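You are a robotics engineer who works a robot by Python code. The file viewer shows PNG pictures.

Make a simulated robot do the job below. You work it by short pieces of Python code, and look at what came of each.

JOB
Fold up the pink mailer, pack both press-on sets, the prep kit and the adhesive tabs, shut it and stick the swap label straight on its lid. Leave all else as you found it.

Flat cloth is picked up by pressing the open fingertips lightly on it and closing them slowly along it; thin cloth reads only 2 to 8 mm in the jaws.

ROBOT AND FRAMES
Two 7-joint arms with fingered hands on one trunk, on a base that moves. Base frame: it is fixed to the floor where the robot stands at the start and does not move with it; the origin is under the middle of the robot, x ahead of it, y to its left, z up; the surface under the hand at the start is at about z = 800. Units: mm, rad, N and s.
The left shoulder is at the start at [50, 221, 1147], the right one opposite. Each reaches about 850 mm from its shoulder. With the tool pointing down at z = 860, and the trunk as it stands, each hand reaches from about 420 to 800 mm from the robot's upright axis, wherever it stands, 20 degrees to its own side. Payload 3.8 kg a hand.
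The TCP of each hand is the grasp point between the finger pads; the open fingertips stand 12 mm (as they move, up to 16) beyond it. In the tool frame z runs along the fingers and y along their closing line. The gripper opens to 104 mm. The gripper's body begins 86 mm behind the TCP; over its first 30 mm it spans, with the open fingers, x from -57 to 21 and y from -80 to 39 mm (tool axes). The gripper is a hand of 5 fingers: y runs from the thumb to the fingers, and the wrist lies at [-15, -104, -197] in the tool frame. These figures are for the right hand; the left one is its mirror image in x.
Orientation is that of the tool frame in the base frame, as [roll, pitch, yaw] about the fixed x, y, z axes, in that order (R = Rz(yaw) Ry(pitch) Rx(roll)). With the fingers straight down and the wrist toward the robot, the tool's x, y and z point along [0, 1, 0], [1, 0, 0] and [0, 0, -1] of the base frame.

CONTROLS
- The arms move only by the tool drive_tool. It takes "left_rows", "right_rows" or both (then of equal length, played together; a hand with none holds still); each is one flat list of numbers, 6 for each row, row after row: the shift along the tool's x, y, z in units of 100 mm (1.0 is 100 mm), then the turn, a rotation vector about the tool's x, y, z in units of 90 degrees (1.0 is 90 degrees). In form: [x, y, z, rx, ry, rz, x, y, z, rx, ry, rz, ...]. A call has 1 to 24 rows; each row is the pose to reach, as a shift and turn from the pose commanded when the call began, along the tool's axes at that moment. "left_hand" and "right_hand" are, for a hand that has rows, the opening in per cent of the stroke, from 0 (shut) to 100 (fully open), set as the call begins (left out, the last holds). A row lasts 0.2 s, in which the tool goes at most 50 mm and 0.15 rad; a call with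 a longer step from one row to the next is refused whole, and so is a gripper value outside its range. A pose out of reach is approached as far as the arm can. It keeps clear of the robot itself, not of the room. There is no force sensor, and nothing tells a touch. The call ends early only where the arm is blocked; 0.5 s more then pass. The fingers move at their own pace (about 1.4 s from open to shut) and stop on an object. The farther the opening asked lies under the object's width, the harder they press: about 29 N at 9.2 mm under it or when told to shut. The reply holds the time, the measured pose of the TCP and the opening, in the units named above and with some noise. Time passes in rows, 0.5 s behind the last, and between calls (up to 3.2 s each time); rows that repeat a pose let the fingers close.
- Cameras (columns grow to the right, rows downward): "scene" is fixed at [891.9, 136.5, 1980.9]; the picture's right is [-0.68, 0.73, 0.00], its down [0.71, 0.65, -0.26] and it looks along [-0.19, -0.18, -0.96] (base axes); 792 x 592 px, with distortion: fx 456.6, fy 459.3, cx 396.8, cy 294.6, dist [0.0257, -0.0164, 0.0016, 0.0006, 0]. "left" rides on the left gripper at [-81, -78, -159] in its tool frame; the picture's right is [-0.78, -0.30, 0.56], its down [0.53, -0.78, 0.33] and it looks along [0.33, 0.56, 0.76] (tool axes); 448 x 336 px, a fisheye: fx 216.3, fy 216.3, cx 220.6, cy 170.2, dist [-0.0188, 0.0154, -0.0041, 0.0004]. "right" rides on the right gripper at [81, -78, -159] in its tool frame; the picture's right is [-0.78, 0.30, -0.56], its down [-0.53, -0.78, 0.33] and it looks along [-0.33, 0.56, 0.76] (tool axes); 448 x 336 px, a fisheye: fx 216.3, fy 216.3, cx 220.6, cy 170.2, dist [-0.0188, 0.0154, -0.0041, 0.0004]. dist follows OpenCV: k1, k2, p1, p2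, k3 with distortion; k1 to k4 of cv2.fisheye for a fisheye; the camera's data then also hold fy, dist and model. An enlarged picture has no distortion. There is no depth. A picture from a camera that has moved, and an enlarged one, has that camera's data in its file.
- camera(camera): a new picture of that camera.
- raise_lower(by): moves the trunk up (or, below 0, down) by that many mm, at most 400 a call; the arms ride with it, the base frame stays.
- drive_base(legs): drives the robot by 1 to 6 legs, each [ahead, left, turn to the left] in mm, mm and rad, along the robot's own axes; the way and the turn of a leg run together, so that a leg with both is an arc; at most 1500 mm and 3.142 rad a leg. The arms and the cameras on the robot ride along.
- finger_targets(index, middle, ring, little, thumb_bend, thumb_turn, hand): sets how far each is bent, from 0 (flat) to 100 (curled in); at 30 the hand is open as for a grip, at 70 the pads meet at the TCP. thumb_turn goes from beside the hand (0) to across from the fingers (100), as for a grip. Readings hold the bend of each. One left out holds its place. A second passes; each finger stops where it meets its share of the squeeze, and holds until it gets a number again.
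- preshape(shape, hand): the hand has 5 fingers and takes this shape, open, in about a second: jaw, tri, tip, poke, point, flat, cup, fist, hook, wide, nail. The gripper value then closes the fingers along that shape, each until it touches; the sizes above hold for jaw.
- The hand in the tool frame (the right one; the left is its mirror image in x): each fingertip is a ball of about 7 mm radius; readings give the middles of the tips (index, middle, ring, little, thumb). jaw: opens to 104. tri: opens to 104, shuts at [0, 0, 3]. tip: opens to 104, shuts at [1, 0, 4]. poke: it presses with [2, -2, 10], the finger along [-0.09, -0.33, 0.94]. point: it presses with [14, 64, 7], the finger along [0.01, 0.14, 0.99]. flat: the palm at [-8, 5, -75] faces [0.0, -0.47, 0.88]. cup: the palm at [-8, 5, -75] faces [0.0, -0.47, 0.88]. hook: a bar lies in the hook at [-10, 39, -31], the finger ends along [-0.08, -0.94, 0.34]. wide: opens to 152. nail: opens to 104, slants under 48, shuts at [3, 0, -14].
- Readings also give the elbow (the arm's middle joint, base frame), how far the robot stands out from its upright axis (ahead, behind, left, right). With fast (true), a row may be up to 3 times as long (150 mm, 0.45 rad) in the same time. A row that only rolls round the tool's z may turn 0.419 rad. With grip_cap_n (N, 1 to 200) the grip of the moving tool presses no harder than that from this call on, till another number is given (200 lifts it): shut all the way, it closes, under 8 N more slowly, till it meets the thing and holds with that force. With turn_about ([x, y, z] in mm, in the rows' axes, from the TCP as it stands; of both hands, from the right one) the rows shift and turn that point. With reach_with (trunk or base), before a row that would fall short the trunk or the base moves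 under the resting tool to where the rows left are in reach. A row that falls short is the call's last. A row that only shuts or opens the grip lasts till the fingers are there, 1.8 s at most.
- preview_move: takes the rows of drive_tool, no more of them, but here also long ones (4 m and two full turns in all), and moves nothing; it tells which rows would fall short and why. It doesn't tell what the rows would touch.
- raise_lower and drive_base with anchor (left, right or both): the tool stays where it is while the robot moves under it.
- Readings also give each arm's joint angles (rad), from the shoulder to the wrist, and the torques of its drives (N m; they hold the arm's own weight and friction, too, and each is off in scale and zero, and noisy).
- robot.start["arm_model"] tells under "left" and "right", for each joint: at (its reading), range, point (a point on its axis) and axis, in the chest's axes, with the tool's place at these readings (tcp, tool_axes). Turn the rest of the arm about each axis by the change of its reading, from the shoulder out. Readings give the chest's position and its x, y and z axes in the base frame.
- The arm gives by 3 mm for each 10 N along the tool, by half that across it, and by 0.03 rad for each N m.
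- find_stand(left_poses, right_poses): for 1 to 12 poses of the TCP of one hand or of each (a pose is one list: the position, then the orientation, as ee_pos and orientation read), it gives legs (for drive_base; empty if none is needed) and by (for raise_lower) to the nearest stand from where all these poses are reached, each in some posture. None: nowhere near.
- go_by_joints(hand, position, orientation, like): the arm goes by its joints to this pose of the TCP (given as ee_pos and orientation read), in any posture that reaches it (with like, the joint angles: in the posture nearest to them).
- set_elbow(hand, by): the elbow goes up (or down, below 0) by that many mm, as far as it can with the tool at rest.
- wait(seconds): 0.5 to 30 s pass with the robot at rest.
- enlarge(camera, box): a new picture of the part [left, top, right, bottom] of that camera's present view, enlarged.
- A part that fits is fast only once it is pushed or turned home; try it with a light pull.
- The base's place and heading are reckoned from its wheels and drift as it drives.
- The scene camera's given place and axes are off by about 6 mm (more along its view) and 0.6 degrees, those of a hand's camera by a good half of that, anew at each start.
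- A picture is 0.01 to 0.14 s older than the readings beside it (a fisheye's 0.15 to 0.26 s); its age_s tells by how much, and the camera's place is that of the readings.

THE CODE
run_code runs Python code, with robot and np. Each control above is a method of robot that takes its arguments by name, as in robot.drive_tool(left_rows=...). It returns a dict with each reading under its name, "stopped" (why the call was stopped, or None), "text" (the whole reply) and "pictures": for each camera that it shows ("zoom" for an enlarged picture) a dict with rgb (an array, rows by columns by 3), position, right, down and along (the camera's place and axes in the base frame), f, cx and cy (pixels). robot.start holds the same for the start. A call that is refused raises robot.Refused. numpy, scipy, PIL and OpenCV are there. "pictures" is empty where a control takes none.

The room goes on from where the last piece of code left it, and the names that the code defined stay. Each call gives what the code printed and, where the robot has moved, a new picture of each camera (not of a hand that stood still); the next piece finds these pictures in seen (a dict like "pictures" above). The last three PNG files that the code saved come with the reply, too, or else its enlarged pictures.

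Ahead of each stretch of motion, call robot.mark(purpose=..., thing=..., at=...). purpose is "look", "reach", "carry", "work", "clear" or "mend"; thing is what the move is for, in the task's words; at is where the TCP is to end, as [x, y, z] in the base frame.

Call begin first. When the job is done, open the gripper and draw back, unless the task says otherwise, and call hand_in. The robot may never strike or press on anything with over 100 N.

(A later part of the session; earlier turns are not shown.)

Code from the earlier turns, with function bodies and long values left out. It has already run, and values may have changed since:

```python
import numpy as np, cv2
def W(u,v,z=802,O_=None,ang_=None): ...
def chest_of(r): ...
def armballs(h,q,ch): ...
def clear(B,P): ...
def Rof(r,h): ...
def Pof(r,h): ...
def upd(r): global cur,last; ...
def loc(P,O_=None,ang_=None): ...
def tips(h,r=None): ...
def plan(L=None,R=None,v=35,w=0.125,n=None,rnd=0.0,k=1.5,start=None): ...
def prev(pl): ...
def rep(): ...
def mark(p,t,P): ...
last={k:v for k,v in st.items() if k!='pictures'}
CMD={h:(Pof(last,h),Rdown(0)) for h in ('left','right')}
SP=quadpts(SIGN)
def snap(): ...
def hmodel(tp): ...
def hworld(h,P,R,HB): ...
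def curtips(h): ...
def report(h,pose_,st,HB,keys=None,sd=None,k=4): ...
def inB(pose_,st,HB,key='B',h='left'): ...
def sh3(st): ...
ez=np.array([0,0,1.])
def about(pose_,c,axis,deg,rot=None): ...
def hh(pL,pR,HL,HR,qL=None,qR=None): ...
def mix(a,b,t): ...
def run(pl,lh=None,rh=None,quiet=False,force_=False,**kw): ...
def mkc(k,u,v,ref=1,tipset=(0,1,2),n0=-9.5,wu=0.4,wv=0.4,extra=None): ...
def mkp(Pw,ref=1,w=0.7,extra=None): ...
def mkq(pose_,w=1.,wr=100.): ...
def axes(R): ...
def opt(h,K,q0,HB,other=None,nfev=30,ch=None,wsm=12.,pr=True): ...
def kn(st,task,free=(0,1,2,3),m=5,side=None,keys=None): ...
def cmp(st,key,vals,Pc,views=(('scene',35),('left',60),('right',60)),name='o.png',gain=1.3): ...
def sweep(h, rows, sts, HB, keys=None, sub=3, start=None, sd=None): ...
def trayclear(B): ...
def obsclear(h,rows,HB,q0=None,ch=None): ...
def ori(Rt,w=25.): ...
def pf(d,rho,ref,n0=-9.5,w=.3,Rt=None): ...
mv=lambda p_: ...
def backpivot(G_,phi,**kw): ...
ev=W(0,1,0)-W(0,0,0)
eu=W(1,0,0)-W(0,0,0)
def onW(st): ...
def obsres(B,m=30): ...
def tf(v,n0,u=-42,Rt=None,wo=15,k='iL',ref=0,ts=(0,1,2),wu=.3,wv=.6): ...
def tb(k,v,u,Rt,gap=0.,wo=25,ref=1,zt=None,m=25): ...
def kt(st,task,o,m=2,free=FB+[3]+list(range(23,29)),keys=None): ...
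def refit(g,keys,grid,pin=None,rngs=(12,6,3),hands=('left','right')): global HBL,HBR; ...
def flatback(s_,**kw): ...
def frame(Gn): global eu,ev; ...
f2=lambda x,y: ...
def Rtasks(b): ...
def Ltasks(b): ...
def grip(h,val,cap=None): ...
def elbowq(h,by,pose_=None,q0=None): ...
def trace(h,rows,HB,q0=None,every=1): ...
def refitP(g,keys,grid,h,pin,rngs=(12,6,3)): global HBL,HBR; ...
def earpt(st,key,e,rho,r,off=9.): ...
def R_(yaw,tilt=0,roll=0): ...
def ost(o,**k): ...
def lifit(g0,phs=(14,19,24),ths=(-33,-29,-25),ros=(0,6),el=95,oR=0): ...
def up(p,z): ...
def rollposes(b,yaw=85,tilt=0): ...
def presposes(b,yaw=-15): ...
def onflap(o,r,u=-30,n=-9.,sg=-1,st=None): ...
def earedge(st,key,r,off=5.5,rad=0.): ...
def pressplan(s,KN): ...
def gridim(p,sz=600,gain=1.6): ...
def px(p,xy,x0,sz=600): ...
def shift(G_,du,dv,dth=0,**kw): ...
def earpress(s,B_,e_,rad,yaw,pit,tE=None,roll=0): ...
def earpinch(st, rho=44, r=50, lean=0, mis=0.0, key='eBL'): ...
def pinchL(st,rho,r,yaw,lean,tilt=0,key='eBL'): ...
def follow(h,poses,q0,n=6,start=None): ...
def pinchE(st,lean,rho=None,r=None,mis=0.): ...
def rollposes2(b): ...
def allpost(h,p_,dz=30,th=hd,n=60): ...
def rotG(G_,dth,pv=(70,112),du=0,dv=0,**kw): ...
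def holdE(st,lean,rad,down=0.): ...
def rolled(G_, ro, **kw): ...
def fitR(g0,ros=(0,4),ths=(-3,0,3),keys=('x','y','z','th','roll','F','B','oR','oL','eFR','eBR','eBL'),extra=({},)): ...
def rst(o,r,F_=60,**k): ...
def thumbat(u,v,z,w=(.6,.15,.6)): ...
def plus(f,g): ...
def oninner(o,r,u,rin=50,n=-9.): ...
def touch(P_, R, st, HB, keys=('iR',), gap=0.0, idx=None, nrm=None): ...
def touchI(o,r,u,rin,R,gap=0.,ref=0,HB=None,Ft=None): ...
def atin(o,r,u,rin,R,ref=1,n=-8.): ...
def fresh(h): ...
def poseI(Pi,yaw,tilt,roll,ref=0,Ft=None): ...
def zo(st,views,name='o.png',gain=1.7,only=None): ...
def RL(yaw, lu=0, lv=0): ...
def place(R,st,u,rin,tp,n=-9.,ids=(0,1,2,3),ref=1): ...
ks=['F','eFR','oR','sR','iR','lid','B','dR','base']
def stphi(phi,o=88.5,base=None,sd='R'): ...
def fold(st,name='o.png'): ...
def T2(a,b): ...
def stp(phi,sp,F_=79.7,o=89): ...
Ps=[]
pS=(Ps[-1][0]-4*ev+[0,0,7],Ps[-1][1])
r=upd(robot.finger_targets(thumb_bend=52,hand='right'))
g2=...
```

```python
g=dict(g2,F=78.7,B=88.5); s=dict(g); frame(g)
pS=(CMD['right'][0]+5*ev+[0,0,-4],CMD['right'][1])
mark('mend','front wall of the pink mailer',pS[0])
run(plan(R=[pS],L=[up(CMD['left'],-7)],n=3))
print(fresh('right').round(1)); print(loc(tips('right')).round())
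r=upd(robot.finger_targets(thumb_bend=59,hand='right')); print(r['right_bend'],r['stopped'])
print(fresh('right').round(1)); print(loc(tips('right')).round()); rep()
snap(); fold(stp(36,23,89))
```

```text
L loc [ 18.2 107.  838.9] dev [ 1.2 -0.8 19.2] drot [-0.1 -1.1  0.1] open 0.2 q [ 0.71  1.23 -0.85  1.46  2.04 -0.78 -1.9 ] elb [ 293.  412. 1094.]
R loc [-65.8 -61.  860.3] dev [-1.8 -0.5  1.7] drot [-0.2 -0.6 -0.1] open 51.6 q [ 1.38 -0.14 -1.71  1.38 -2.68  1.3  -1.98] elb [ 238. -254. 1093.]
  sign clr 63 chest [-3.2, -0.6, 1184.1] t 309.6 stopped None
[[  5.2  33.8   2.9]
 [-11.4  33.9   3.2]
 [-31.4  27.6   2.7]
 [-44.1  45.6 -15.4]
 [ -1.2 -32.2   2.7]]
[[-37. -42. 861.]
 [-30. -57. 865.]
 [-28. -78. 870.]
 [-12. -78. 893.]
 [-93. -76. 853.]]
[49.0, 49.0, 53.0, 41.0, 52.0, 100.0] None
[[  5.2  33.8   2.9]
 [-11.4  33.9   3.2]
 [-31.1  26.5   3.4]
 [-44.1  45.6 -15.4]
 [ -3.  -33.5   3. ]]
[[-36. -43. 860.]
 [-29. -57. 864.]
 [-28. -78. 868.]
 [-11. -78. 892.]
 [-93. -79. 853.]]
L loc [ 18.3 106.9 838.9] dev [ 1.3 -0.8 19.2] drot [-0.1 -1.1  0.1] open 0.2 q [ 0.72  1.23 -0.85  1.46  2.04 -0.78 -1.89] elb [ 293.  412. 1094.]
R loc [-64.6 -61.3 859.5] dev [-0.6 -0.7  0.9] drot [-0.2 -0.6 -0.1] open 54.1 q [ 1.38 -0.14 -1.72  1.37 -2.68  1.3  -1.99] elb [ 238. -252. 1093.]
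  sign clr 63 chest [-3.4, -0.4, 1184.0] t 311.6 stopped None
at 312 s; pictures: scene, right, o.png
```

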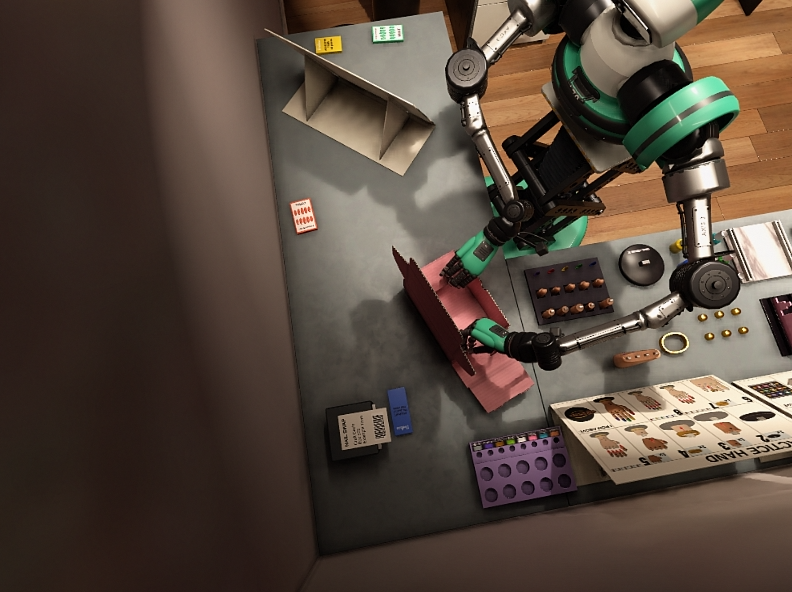

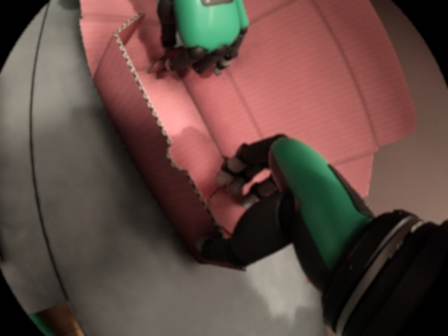

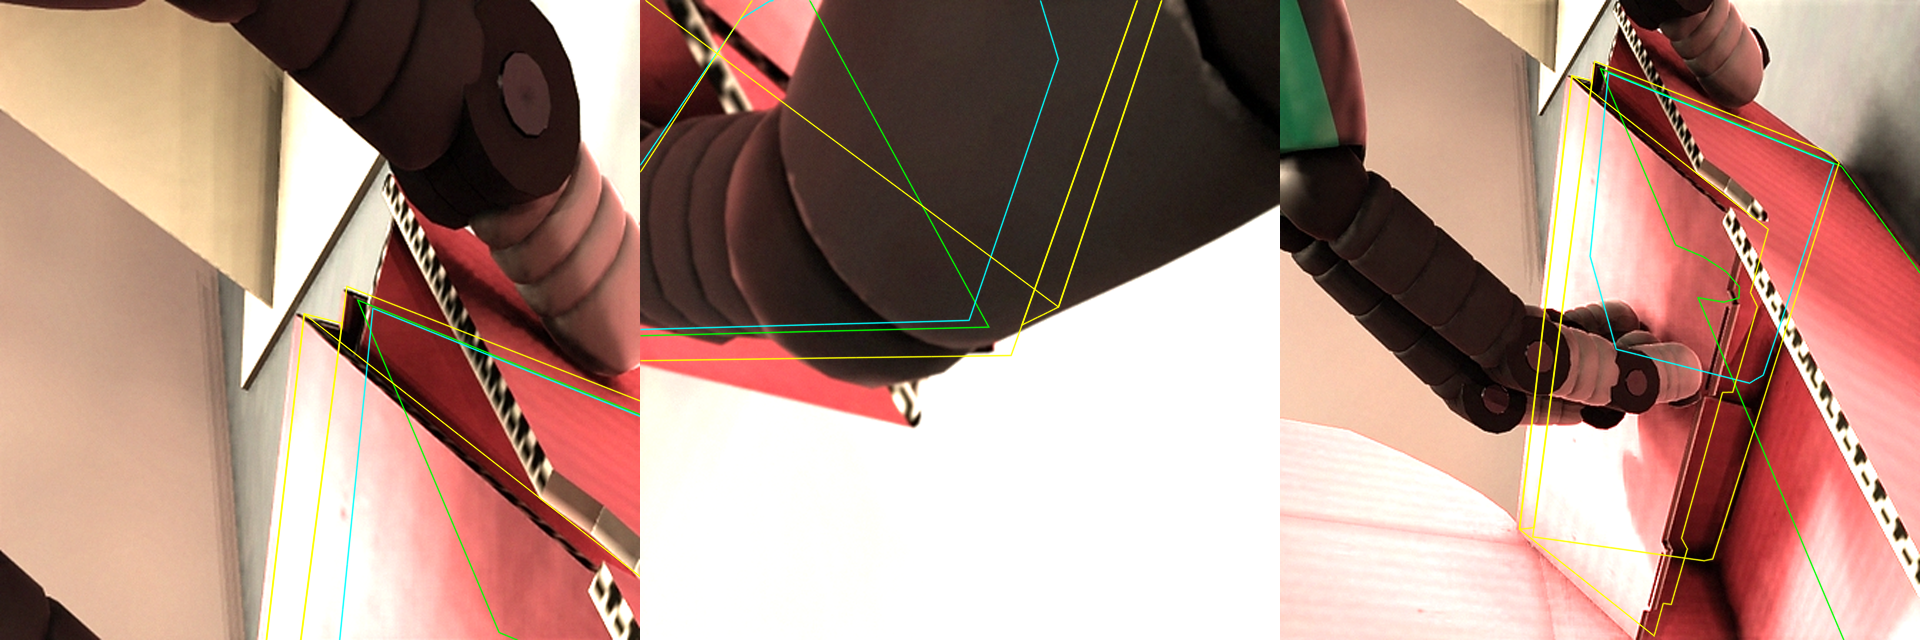

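```python
tp=curtips('right'); HB1=hmodel(tp); g=dict(g,F=77.5,oR=89)
print(axes(CMD['right'][1]))
st=stp(32,23,90)
R=RL(8,13,-10); p_=place(R,st,-20,36,tp,n=-8.5,ref=2)
T=loc(p_[0]+tp@R.T); p_=(p_[0]+eu*(-79.5-T[4,0]),R); T=loc(p_[0]+tp@R.T); print(T.round()); print(loc(CMD['right'][0]+tp@CMD['right'][1].T).round())
print(report('right',p_,st,HB1,ks,k=8),inB(p_,st,HB1,'iR','right').round().tolist())
HLc=hmodel(curtips('left'))
print(hh(CMD['left'],p_,HLc,HB1))
pl=plan(R=[p_],v=6,w=0.06); trace('right',pl['right'],HB1); pP=p_
```

```text
('y', [0.89, 0.43, 0.13], 'z', [0.23, -0.18, -0.96])
[[-16. -46. 865.]
 [-13. -62. 868.]
 [-18. -83. 871.]
 [ -2. -89. 895.]
 [-79. -66. 854.]]
[[-35. -42. 859.]
 [-29. -57. 863.]
 [-27. -77. 867.]
 [-10. -77. 891.]
 [-92. -78. 852.]]
['4:F -4', '2:iR -1', '34:F 1', '33:F 5', '1:iR 8', '22:iR 9', '0:iR 14', '32:F 14'] [[-16.0, -268.0, -23.0], [-13.0, -253.0, -17.0], [-18.0, -234.0, -8.0], [-2.0, -216.0, -26.0], [-79.0, -258.0, -3.0]]
('d 84 L11 R7', [-14.0, 70.0, 889.0], [-15.0, -32.0, 913.0])
['66(5)', '68(5)', '71(5)', '73(5)', '77(5)', '80(5)', '81(5)'] [ 1.35 -0.25 -1.69  1.22 -2.73  1.4  -1.8 ] [ 233. -221. 1088.]
at 312 s; pictures: none, as the robot has not moved
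```

```python
mark('work','front wall of the pink mailer',pP[0])
run(pl)
print(fresh('right').round(1)); print(loc(tips('right')).round())
snap(); fold(stp(33,23,89))
```

```text
L loc [ 18.3 107.  838.8] dev [ 1.3 -0.7 19.1] drot [-0.1 -1.1  0.1] open 0.2 q [ 0.72  1.23 -0.85  1.46  2.04 -0.78 -1.89] elb [ 288.  410. 1092.]
R loc [-47.6 -57.5 863.1] dev [ 0.6 -1.   0.6] drot [-0.1 -0.4 -0.1] open 59.6 q [ 1.35 -0.24 -1.7   1.23 -2.73  1.41 -1.79] elb [ 235. -222. 1088.]
  sign clr 79 chest [-3.5, -0.3, 1184.0] t 313.3 stopped None
[[  4.9  34.4   3.4]
 [-11.9  34.    2.7]
 [-30.1  27.6   3.1]
 [-43.6  46.2 -15.2]
 [ -3.9 -39.1   2.8]]
[[-14. -47. 866.]
 [-13. -64. 870.]
 [-16. -82. 872.]
 [ -1. -89. 896.]
 [-84. -69. 853.]]
at 313 s; pictures: scene, right, o.png
```

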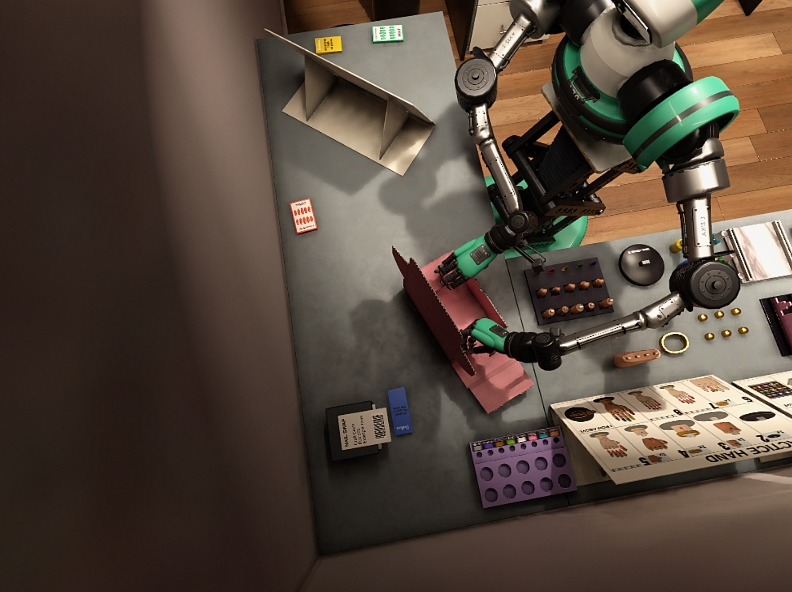

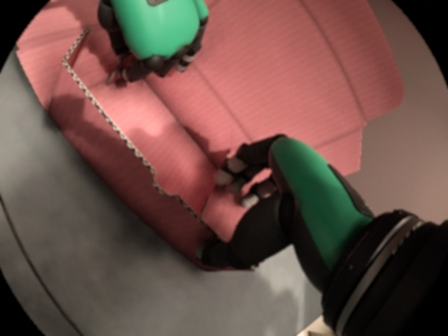

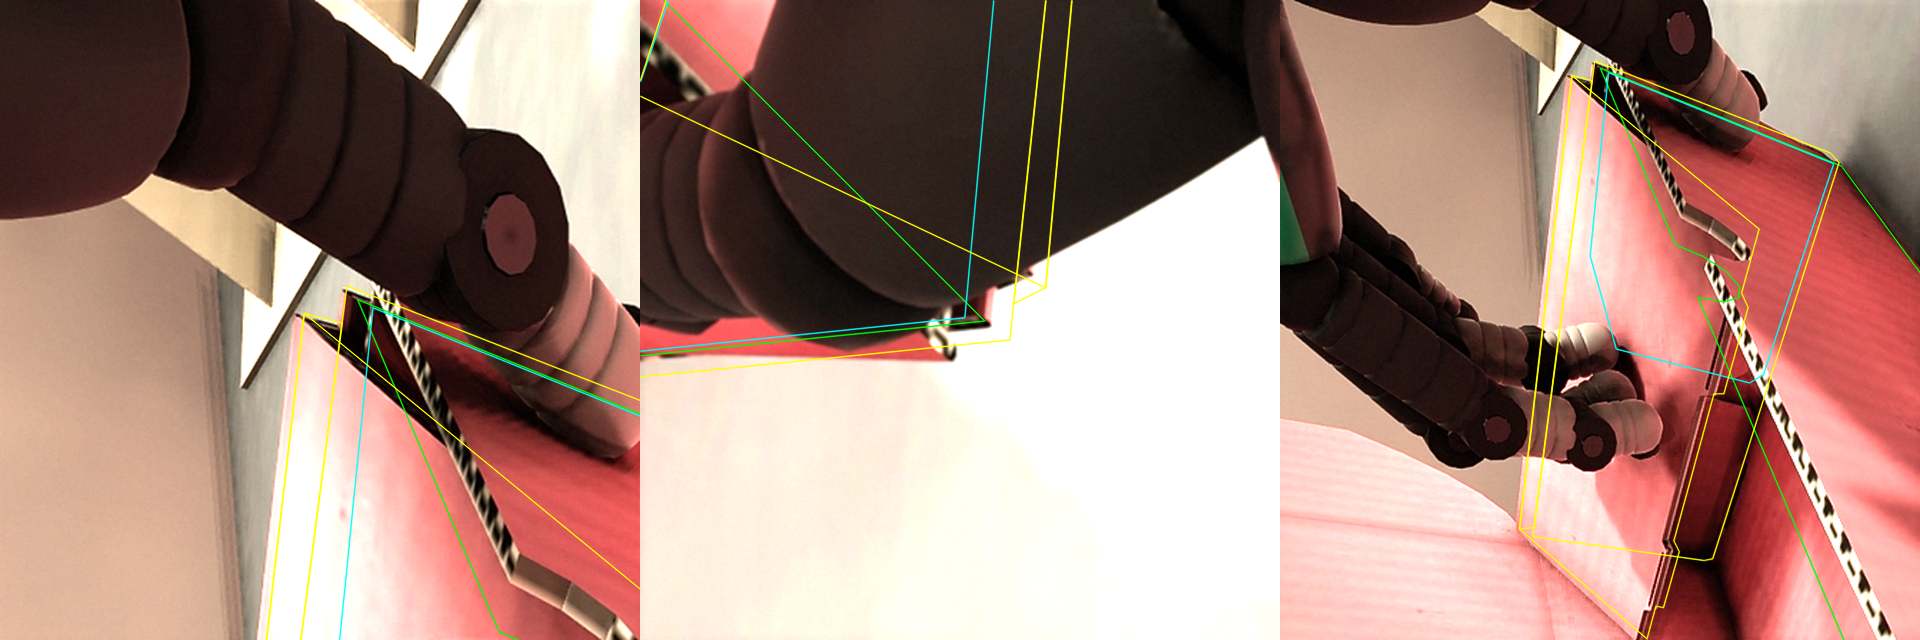

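```python
r=upd(robot.finger_targets(thumb_bend=50,hand='right')); print(r['right_bend'])
tp=fresh('right'); print(tp.round(1)); HB1=hmodel(tp); g=dict(g,F=86)
Pt=CMD['right'][0]+CMD['right'][1]@tp[4]
p0=(CMD['right'][0]+3*eu+[0,0,-4],CMD['right'][1])
p1=about(CMD['right'],Pt,ev,18); p1=(p1[0]+[0,0,-9]+4.0*eu,p1[1])
print(axes(p1[1]),loc(p1[0]+tp@p1[1].T).round())
print(report('right',p1,stp(56,35,89),HB1,ks,k=7),inB(p1,stp(56,35,89),HB1,'iR','right').round().tolist())
pl=plan(R=[p0,p1],v=5,w=0.045,rnd=0.5); trace('right',pl['right'],HB1); print(hh(CMD['left'],p1,HLc,HB1))
mark('work','right side wall of the pink mailer',p1[0])
run(pl)
print(fresh('right').round(1)); print(loc(tips('right')).round())
snap(); fold(stp(55,23,89))
```

```text
[49.0, 49.0, 53.0, 41.0, 49.0, 100.0]
[[  4.9  34.4   3.4]
 [-11.9  34.    2.7]
 [-30.1  27.6   3.1]
 [-43.6  46.2 -15.2]
 [ -2.7 -36.1   2.1]]
('y', [0.98, 0.18, -0.11], 'z', [-0.08, -0.17, -0.98]) [[-11. -46. 835.]
 [ -8. -62. 838.]
 [-11. -81. 841.]
 [ 12. -88. 859.]
 [-78. -66. 845.]]
['33:F -7', '4:F -6', '34:F -5', '2:iR -3', '32:F 0', '3:iR 2', '22:iR 4'] [[-11.0, -277.0, -32.0], [-8.0, -265.0, -20.0], [-11.0, -252.0, -6.0], [12.0, -233.0, -11.0], [-78.0, -257.0, -21.0]]
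['82(5)', '83(5)', '84(5)', '85(5)', '88(5)', '90(5)', '93(6)', '95(6)', '98(6) m0.08', '100(6) m0.07'] [ 1.33 -0.33 -1.55  0.92 -2.45  1.33 -2.09] [ 233. -196. 1090.]
('d 77 L11 R5', [-14.0, 70.0, 889.0], [-5.0, -27.0, 913.0])
L loc [ 18.4 107.2 838.9] dev [ 1.4 -0.6 19.2] drot [-0.1 -1.1  0.1] open 0.2 q [ 0.72  1.23 -0.85  1.46  2.04 -0.78 -1.89] elb [ 291.  410. 1095.]
R loc [-43.6 -55.5 843.8] dev [-0.4  0.9  1.2] drot [-0.  -0.7 -0.2] open 56.3 q [ 1.35 -0.32 -1.58  0.95 -2.43  1.32 -2.06] elb [ 238. -200. 1090.]
  sign clr 98 chest [-3.6, -1.3, 1184.2] t 316.5 stopped None
[[  5.   34.4   3. ]
 [-12.3  34.    2.7]
 [-29.4  26.7   3.1]
 [-43.9  46.1 -15.2]
 [ -1.5 -36.1   1.9]]
[[-11. -45. 837.]
 [ -8. -62. 840.]
 [-12. -80. 843.]
 [ 11. -88. 861.]
 [-79. -64. 846.]]
at 316 s; pictures: scene, right, o.png
```

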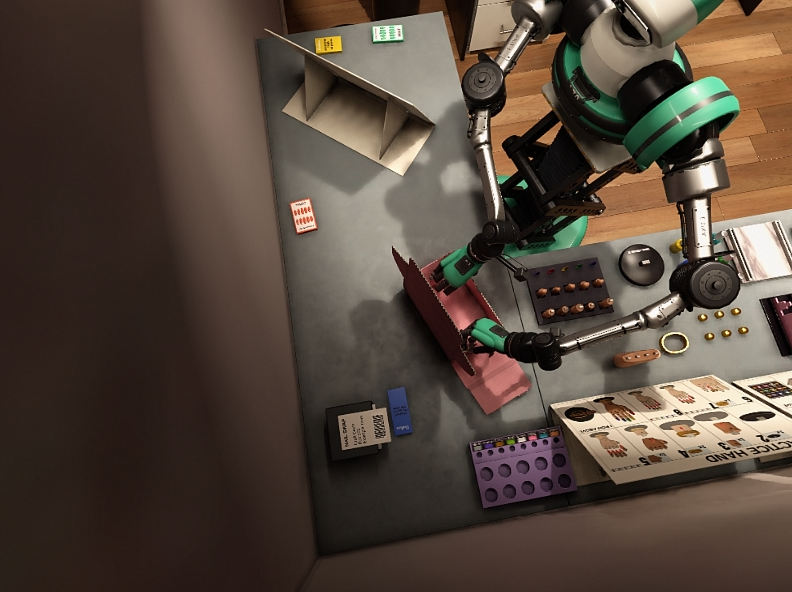

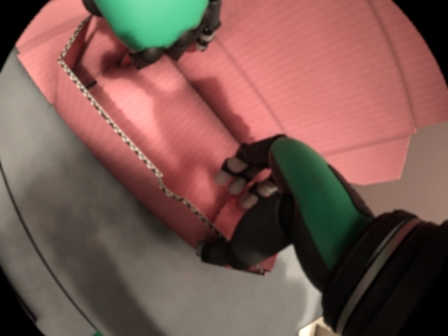

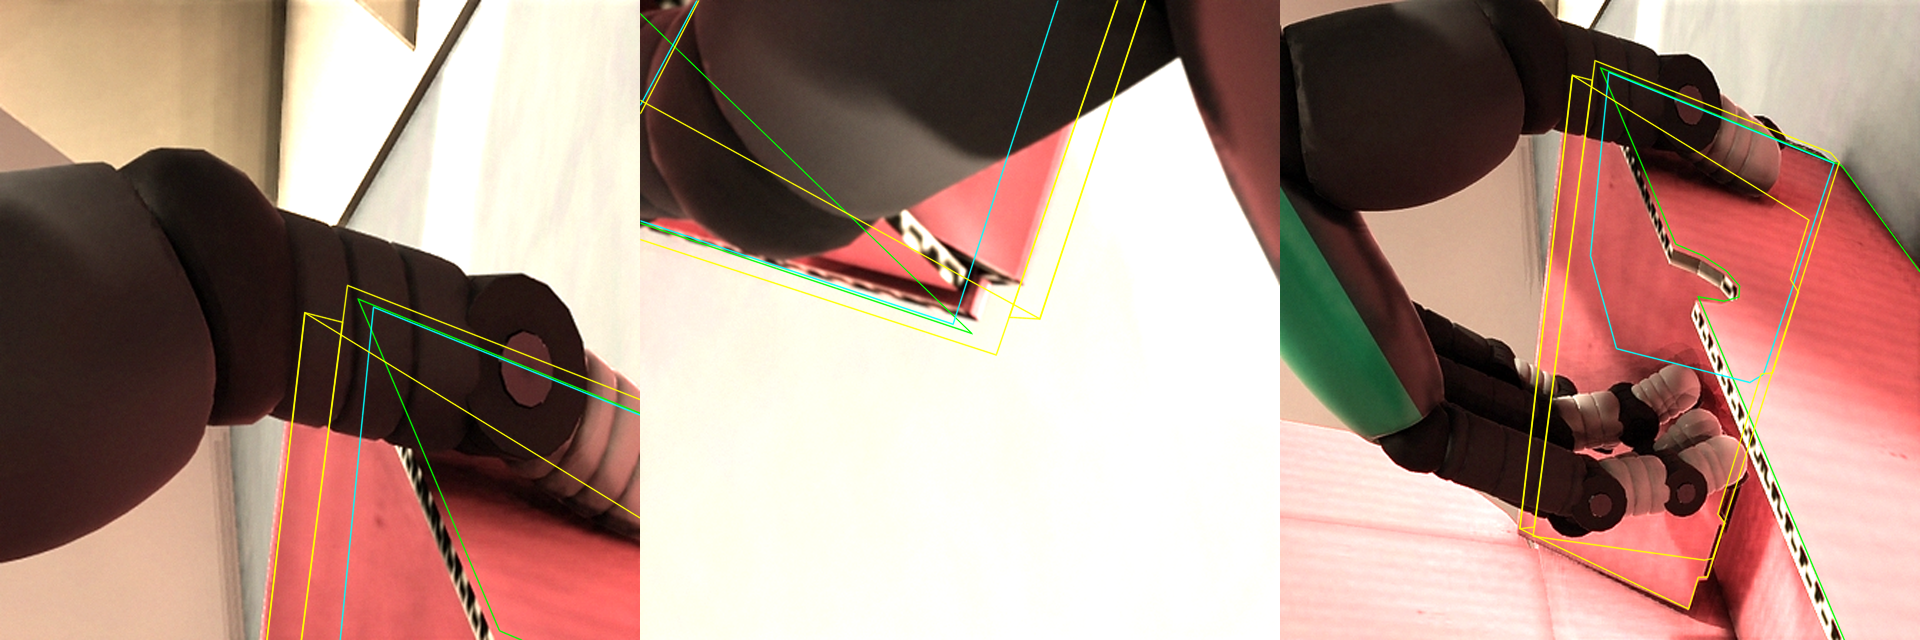

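```python
tp=curtips('right'); HB1=hmodel(tp); g=dict(g,F=90.3)
Pr=CMD['right'][0]+CMD['right'][1]@tp[2]
p1=about(CMD['right'],Pr,eu,-8); p1=(p1[0]-13*ev+[0,0,-5],p1[1])
print(axes(p1[1]),loc(p1[0]+tp@p1[1].T).round())
st=stp(72,35,90,o=90)
print(report('right',p1,st,HB1,ks,k=9),inB(p1,st,HB1,'iR','right').round().tolist())
pl=plan(R=[p1],v=4,w=0.04); trace('right',pl['right'],HB1); print(hh(CMD['left'],p1,HLc,HB1)); prev(pl)
mark('work','right side wall of the pink mailer',p1[0])
run(pl)
print(fresh('right').round(1)); print(loc(tips('right')).round())
snap(); fold(stp(68,23,90,o=90))
```

```text
('y', [0.98, 0.16, -0.14], 'z', [-0.08, -0.3, -0.95]) [[-11. -60. 825.]
 [ -8. -76. 831.]
 [-12. -94. 836.]
 [ 11. -99. 855.]
 [-78. -77. 838.]]
['32:F -7', '33:F -5', '4:F -5', '34:F -4', '2:iR -3', '3:iR -2', '28:iR 3', '22:iR 3', '31:F 3'] [[-11.0, -269.0, -35.0], [-8.0, -259.0, -21.0], [-12.0, -249.0, -6.0], [11.0, -229.0, -7.0], [-78.0, -252.0, -22.0]]
['102(6) m0.06', '106(6) m0.04', '111(6) m0.02', '115(6) m0.01', '114(6) ERR10 m0.00', '115(6) ERR17 m0.00'] [ 1.29 -0.4  -1.52  0.79 -2.55  1.42 -2.18] [ 228. -175. 1084.]
('d 75 L44 R49', [-47.0, 154.0, 948.0], [-129.0, 47.0, 981.0])
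PREVIEW every row is in reach
right fingertips at the last pose, as now bent (base frame): [[567.0, 3.0, 825.0], [565.0, -13.0, 830.0], [556.0, -29.0, 836.0], [577.0, -40.0, 855.0], [497.0, 6.0, 837.0]]
Traceback (most recent call last):
  File "code272", line 9, in <module>
    run(pl)
    ~~~^^^^
  File "code106", line 10, in run
    if e*300>3: raise RuntimeError('IK fails for %s by %.0f at %s'%(h,e*300,loc(P).round()))
                ^^^^^^^^^^^^^^^^^^^^^^^^^^^^^^^^^^^^^^^^^^^^^^^^^^^^^^^^^^^^^^^^^^^^^^^^^^^^
RuntimeError: IK fails for right by 10 at [-43. -69. 835.]
at 316 s; pictures: scene
```

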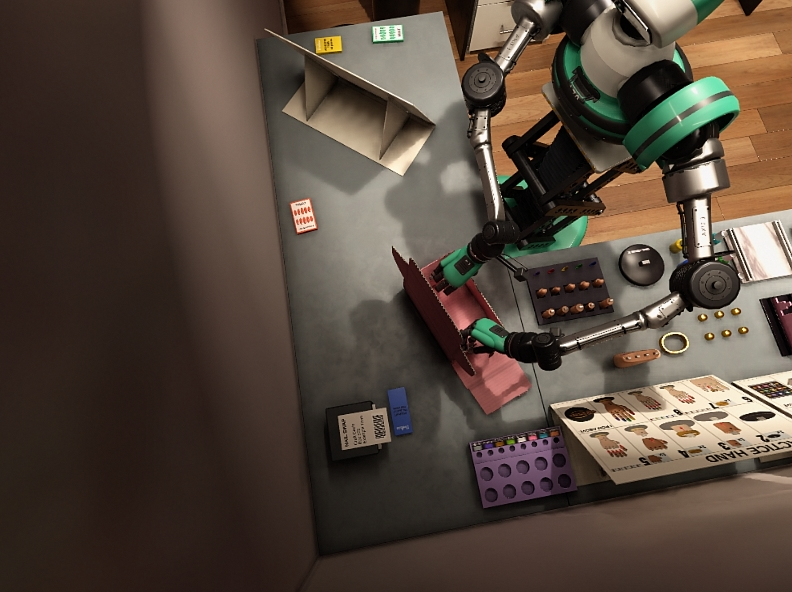

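```python
p1=about(about(CMD['right'],Pr,eu,-2),Pr,ez,10); p1=(p1[0]-13*ev+[0,0,-5]-0.5*eu,p1[1])
print(axes(p1[1]),loc(p1[0]+tp@p1[1].T).round())
print(report('right',p1,st,HB1,ks,k=9),inB(p1,st,HB1,'iR','right').round().tolist())
pl=plan(R=[p1],v=4,w=0.04); trace('right',pl['right'],HB1)
mark('work','right side wall of the pink mailer',p1[0])
run(pl)
print(fresh('right').round(1)); print(loc(tips('right')).round())
snap(); fold(stp(68,23,90,o=90))
```

```text
('y', [0.93, 0.34, -0.12], 'z', [-0.05, -0.21, -0.98]) [[-17. -60. 829.]
 [-11. -76. 832.]
 [-12. -94. 836.]
 [ 12. -97. 854.]
 [-81. -89. 839.]]
['2:iR -3', '4:F -3', '33:F -2', '32:F -1', '34:F -1', '3:iR 0', '22:iR 3', '28:iR 4', '31:F 7'] [[-17.0, -266.0, -36.0], [-11.0, -258.0, -22.0], [-12.0, -249.0, -6.0], [12.0, -231.0, -9.0], [-81.0, -247.0, -11.0]]
['99(6) m0.07', '95(6)', '90(5)', '86(5)', '82(5)', '79(5)', '78(5)'] [ 1.35 -0.22 -1.6   1.07 -2.41  1.27 -2.21] [ 233. -230. 1090.]
L loc [ 18.5 107.4 838.7] dev [ 1.5 -0.4 19. ] drot [-0.1 -1.1  0.1] open 0.2 q [ 0.72  1.23 -0.85  1.46  2.04 -0.78 -1.89] elb [ 290.  409. 1094.]
R loc [-46.5 -72.3 839.7] dev [1.1 3.  3. ] drot [ 0.  -0.7  0. ] open 53.0 q [ 1.36 -0.21 -1.61  1.09 -2.41  1.27 -2.19] elb [ 239. -230. 1090.]
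  sign clr 76 chest [-3.2, -0.9, 1184.1] t 318.2 stopped None
[[  5.2  33.5   2.9]
 [-12.2  34.3   3. ]
 [-30.2  27.9   3.1]
 [-43.9  46.2 -15. ]
 [ -0.7 -33.5   1.9]]
[[-17. -57. 832.]
 [-10. -72. 835.]
 [-10. -91. 839.]
 [ 13. -94. 858.]
 [-78. -85. 842.]]
at 318 s; pictures: scene, right, o.png
```

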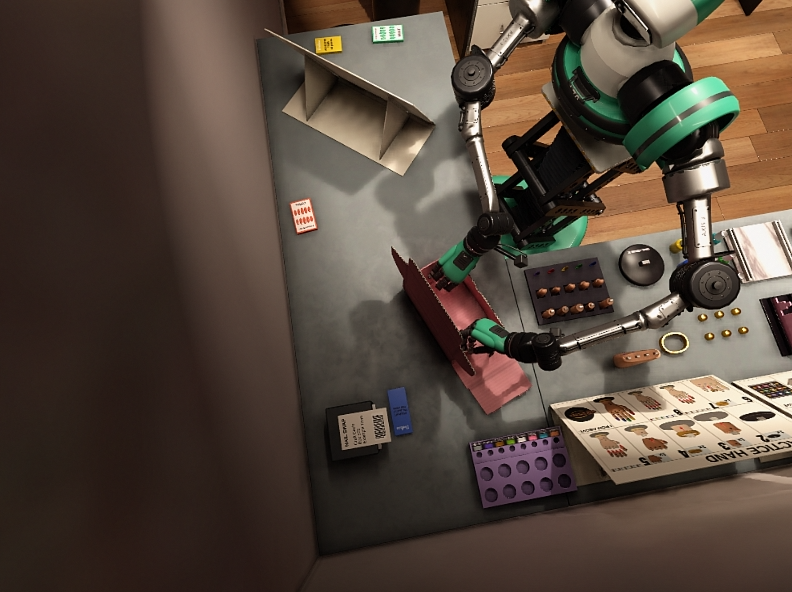

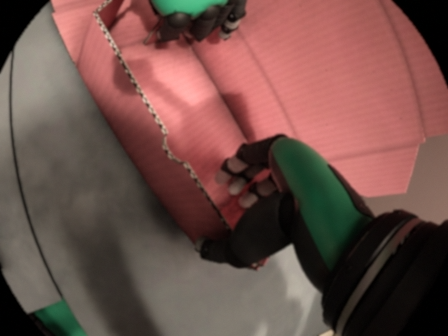

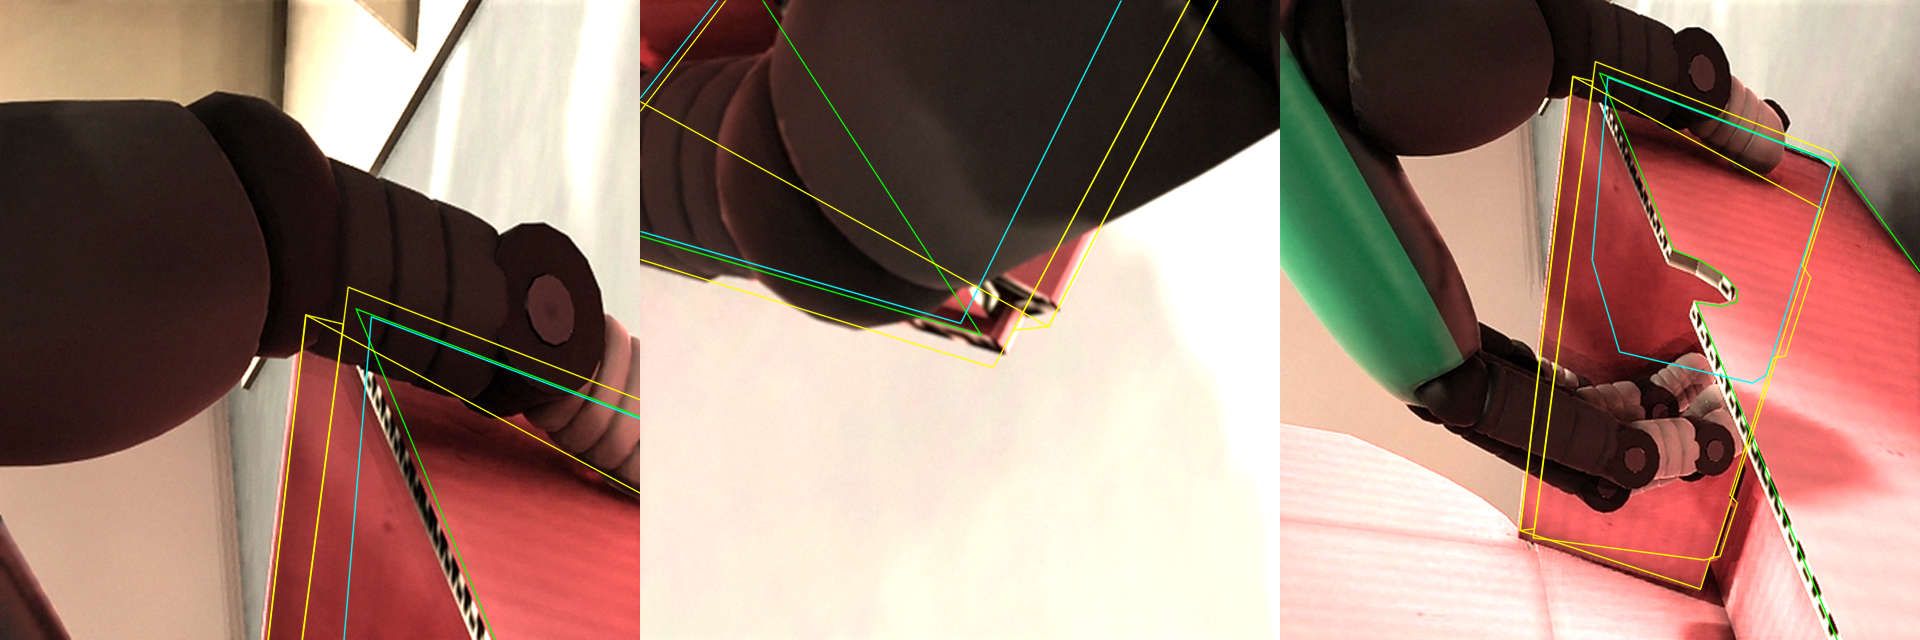

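```python
g2=refit(stp(68,23,90.5,o=90),['x','y','th','B','oL','eFL'],{'th':(-17,)},rngs=(6,4,3))
print({k:round(v,1) for k,v in g2.items()})
g=dict(g2); s=dict(g); frame(g)
tp=curtips('right').copy(); tp[4]=[-6,-72,-4]; HBo=hmodel(tp)
st=stp(68,23,88,o=90)
print('now',inB((Pof(last,'right'),Rof(last,'right')),st,HBo,'iR','right').round(1).tolist(),'cmd',inB(CMD['right'],st,HBo,'iR','right').round(1).tolist())
K=[(32,0,-10,-14,44),(46,7,-8,-16,40),(60,14,-6,-12,37),(76,22,-3,2,36)]
Ps=[]
for yw,lu,lv,u,rin in K:
    p_=place(RL(yw,lu,lv),st,u,rin,tp,n=-3.5,ref=2); Ps.append(p_)
    print(loc(p_[0]).round(),report('right',(p_[0]+3*ev+[0,0,3],p_[1]),st,HBo,ks,k=8)); print('   ',inB(p_,st,HBo,'iR','right').round().tolist(), loc(hworld('right',*p_,HBo)[4,:3]).round())
for a,b in zip([CMD['right']]+Ps,Ps): print(report('right',up(mix(a,b,.5),3),st,HBo,['F','oR','sR','eFR'],k=3),inB(mix(a,b,.5),st,HBo,'iR','right')[:4,2].round())
pl=plan(R=Ps,v=10,w=0.11,rnd=0.7); trace('right',pl['right'],HBo)
```

```text
{'x': 596.71, 'y': 57.72, 'th': -16.15, 'B': 88.75, 'oL': 0.38, 'eFL': 60.22} n 93 rms 0.63
{'x': 596.7, 'y': 57.7, 'z': 803.0, 'th': -16.1, 'F': 90.5, 'eFL': 60.2, 'eFR': 89.5, 'B': 88.7, 'eBL': 98, 'oL': 0.4, 'rL': 3, 'eBR': 89.5, 'lid': 1.2, 'oR': 90, 'rR': 118, 'dL': 0.7, 'sR': 23, 'iR': 135}
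now [[-19.7, -267.2, -36.1], [-13.1, -258.5, -22.6], [-12.9, -247.9, -6.8], [9.5, -229.9, -10.9], [-114.8, -232.4, -3.6]] cmd [[-20.9, -269.2, -32.1], [-14.2, -260.5, -18.6], [-14.0, -249.8, -2.8], [8.6, -232.1, -6.9], [-115.7, -233.3, -0.1]]
[-54. -85. 844.] ['2:iR -2', '22:iR 5', '3:iR 6', '28:iR 10', '32:F 13', '33:F 13', '21:iR 13', '27:iR 14']
    [[-28.0, -260.0, -32.0], [-18.0, -252.0, -19.0], [-14.0, -243.0, -3.0], [9.0, -226.0, -11.0], [-112.0, -219.0, 20.0]] [-112. -127.  856.]
[-57. -97. 845.] ['2:iR -2', '22:iR 6', '3:iR 12', '32:oR 12', '1:iR 13', '21:iR 14', '28:iR 15', '33:oR 15']
    [[-37.0, -255.0, -27.0], [-24.0, -248.0, -18.0], [-16.0, -238.0, -4.0], [4.0, -222.0, -17.0], [-103.0, -214.0, 46.0]] [-103. -153.  851.]
[ -52. -109.  844.] ['2:iR -2', '22:iR 7', '1:iR 10', '31:sR 13', '21:iR 15', '0:iR 15', '32:oR 16', '3:iR 17']
    [[-39.0, -252.0, -20.0], [-24.0, -245.0, -15.0], [-12.0, -236.0, -4.0], [4.0, -220.0, -22.0], [-83.0, -210.0, 67.0]] [ -83. -174.  847.]
[ -33. -120.  841.] ['2:iR -2', '1:iR 5', '0:iR 6', '22:iR 6', '10:iR 14', '21:iR 14', '16:iR 16', '30:sR 18']
    [[-29.0, -251.0, -11.0], [-13.0, -244.0, -11.0], [2.0, -234.0, -3.0], [12.0, -219.0, -26.0], [-45.0, -206.0, 84.0]] [ -45. -191.  844.]
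['32:F 10', '2:eFR 11', '27:sR 13'] [-32. -19.  -3.  -9.]
['2:eFR 9', '32:F 12', '33:F 13'] [-30. -19.  -3. -14.]
['2:eFR 8', '22:eFR 13', '31:sR 14'] [-24. -17.  -4. -20.]
['2:eFR 8', '22:eFR 13', '31:sR 17'] [-16. -13.  -4. -25.]
['73(5)', '65(5)', '60(5)', '54(8)', '46(9)', '37(9)', '31(9)', '25(9)', '21(9)', '19(9) m0.00', '24(9) m0.00', '28(9) m0.00'] [ 1.65  0.14 -2.    1.44 -2.06  0.44 -3.  ] [ 223. -338. 1161.]
at 318 s; pictures: 3356_zoom.png, 3357_zoom.png, 3358_zoom.png
```

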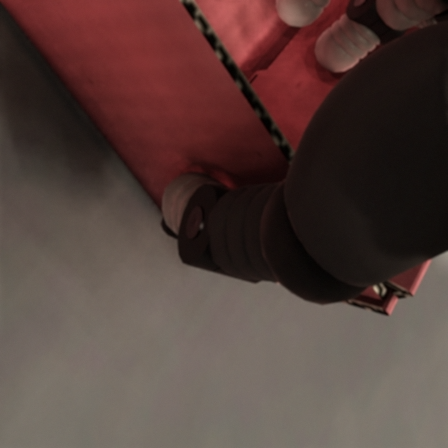

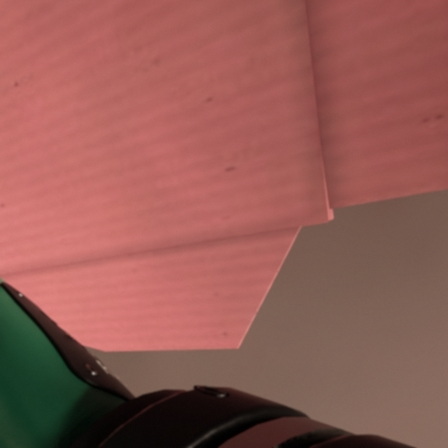

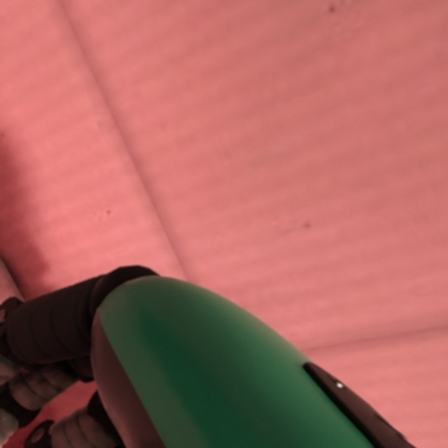

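```python
K=[(32,3,-10,-14,44),(45,12,-10,-16,40),(57,21,-10,-12,36),(68,29,-9,4,33)]
Ps=[]
for yw,lu,lv,u,rin in K:
    p_=place(RL(yw,lu,lv),st,u,rin,tp,n=-3.5,ref=2); Ps.append(p_)
    print(loc(p_[0]).round(),report('right',(p_[0]+3*ev+[0,0,3],p_[1]),st,HBo,ks,k=8)); print('   ',inB(p_,st,HBo,'iR','right').round().tolist(), loc(hworld('right',*p_,HBo)[4,:3]).round())
for a,b in zip([CMD['right']]+Ps,Ps): print(report('right',up(mix(a,b,.5),3),st,HBo,['F','oR','sR'],k=3),inB(mix(a,b,.5),st,HBo,'iR','right')[:4,2].round())
pl=plan(R=Ps,v=10,w=0.11,rnd=0.7); qe=trace('right',pl['right'],HBo); prev(pl)
for by in (-40,-80):
    qq,dz_=elbowq('right',by,Ps[-1],qe); print(round(dz_),qq.round(2),round(clear(armballs('right',qq,chest_of(last)),SP)))
for y in (-72,-40,-20,-10,0): print(y,loc(Ps[-1][0]+Ps[-1][1]@np.array([0,y,2])).round())
```

```text
[-54. -86. 842.] ['2:iR -2', '22:iR 6', '3:iR 7', '28:iR 11', '32:F 12', '21:iR 13', '33:F 14', '1:iR 14']
    [[-28.0, -260.0, -31.0], [-18.0, -252.0, -19.0], [-14.0, -243.0, -4.0], [8.0, -225.0, -12.0], [-112.0, -224.0, 23.0]] [-112. -128.  851.]
[-57. -97. 841.] ['2:iR -2', '22:iR 6', '32:F 12', '1:iR 12', '3:iR 13', '21:iR 15', '31:F 15', '28:iR 17']
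    [[-37.0, -257.0, -26.0], [-24.0, -249.0, -17.0], [-16.0, -238.0, -4.0], [2.0, -221.0, -18.0], [-103.0, -220.0, 48.0]] [-103. -153.  845.]
[ -51. -108.  840.] ['2:iR -2', '22:iR 7', '1:iR 9', '31:oR 11', '32:oR 14', '0:iR 14', '21:iR 16', '6:F 16']
    [[-37.0, -255.0, -19.0], [-23.0, -246.0, -14.0], [-12.0, -234.0, -3.0], [2.0, -218.0, -23.0], [-84.0, -214.0, 67.0]] [ -84. -172.  843.]
[ -31. -117.  840.] ['2:iR -2', '1:iR 6', '0:iR 7', '22:iR 7', '30:sR 9', '31:sR 11', '21:iR 15', '10:iR 15']
    [[-23.0, -254.0, -12.0], [-9.0, -244.0, -11.0], [4.0, -231.0, -4.0], [12.0, -216.0, -27.0], [-52.0, -208.0, 80.0]] [ -52. -187.  844.]
['32:F 10', '27:sR 13', '3:oR 13'] [-32. -19.  -3.  -9.]
['32:F 12', '2:oR 12', '33:F 15'] [-29. -18.  -3. -15.]
['2:oR 11', '31:oR 13', '32:oR 13'] [-23. -16.  -4. -21.]
['2:oR 10', '31:oR 10', '30:sR 13'] [-15. -13.  -4. -25.]
['73(5)', '64(5)', '59(5)', '56(8)', '50(9)', '44(9)', '39(9)', '34(9)', '30(9)', '27(9)', '25(9)'] [ 1.46  0.16 -1.81  1.5  -2.52  0.71 -2.8 ] [ 214. -341. 1111.]
PREVIEW every row is in reach
right fingertips at the last pose, as now bent (base frame): [[551.0, -17.0, 836.0], [563.0, -26.0, 844.0], [572.0, -40.0, 853.0], [584.0, -28.0, 877.0], [516.0, -75.0, 837.0]]
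-38 [ 1.31  0.18 -1.64  1.5  -2.56  0.79 -2.97] 23
-46 [ 1.27  0.19 -1.6   1.5  -2.58  0.81 -3.  ] 23
-72 [ -54. -186.  836.]
-40 [ -43. -155.  837.]
-20 [ -37. -137.  837.]
-10 [ -33. -127.  838.]
0 [ -30. -118.  838.]
at 318 s; pictures: scene
```

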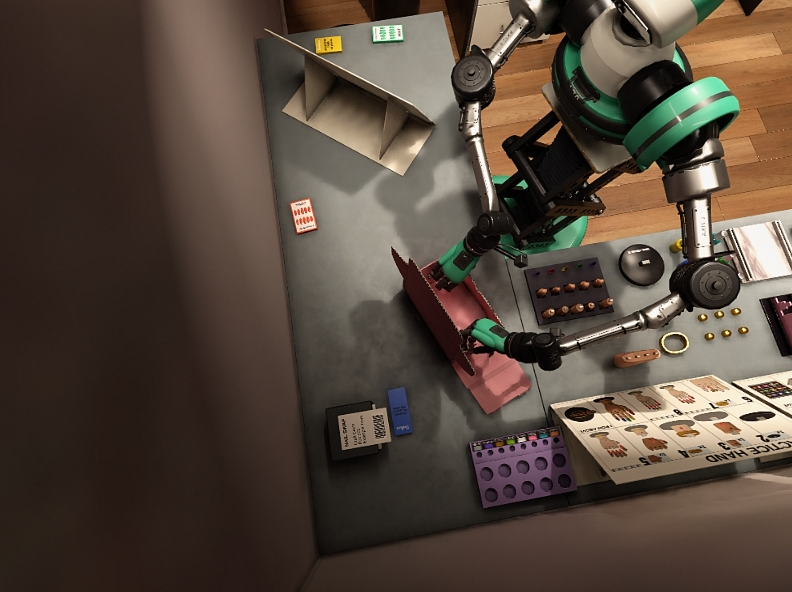

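```python
K=[(32,3,-11,-14,44),(45,12,-12,-16,40),(57,21,-13,-12,36),(68,29,-13,4,33)]
Ps=[place(RL(yw,lu,lv),st,u,rin,tp,n=-3.5,ref=2) for yw,lu,lv,u,rin in K]
pl=plan(R=Ps,v=10,w=0.11,rnd=0.7); qe=trace('right',pl['right'],HBo); print(report('right',Ps[-1],st,HBo,ks,k=8))
mark('work','right side wall of the pink mailer',Ps[-1][0])
r=upd(robot.finger_targets(thumb_bend=20,hand='right')); print(r['right_bend'])
rows=pl['right']; run({'right':rows[:7]})
trace('right',rows[7:],HBo)
print(fresh('right').round(1)); print(loc(tips('right')).round())
snap(); fold(stp(68,23,86,o=90))
```

```text
['73(5)', '64(5)', '59(5)', '57(8)', '54(9)', '48(9)', '43(9)', '39(9)', '35(9)', '31(9)', '30(9)'] [ 1.48  0.13 -1.82  1.48 -2.47  0.77 -2.85] [ 219. -331. 1116.]
['2:iR -5', '1:iR 1', '0:iR 1', '22:iR 3', '30:sR 8', '10:iR 10', '31:sR 11', '16:iR 12']
[49.0, 49.0, 53.0, 41.0, 26.0, 100.0]
L loc [ 18.3 106.6 838.6] dev [ 1.6 -0.6 18.9] drot [-0.1 -1.1  0.1] open 0.2 q [ 0.72  1.23 -0.85  1.46  2.04 -0.78 -1.89] elb [ 290.  409. 1094.]
R loc [ -52.4 -104.   842. ] dev [1.  0.3 1.2] drot [-0.2 -0.4 -0. ] open 87.0 q [ 1.44  0.07 -1.75  1.48 -2.49  0.96 -2.55] elb [ 227. -316. 1106.]
  sign clr 44 chest [-3.1, -1.5, 1184.1] t 320.9 stopped None
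['39(9)', '35(9)', '31(9)', '30(9)'] [ 1.5   0.12 -1.84  1.48 -2.47  0.76 -2.83] [ 221. -331. 1121.]
[[  6.4  33.7   2.8]
 [-11.8  33.    3.5]
 [-29.4  29.3   2.9]
 [-44.2  45.2 -14.9]
 [ -6.9 -66.9  -3.1]]
[[ -37.  -74.  837.]
 [ -23.  -84.  843.]
 [ -12.  -97.  850.]
 [   3.  -88.  873.]
 [ -87. -161.  847.]]
at 321 s; pictures: scene, right, o.png
```

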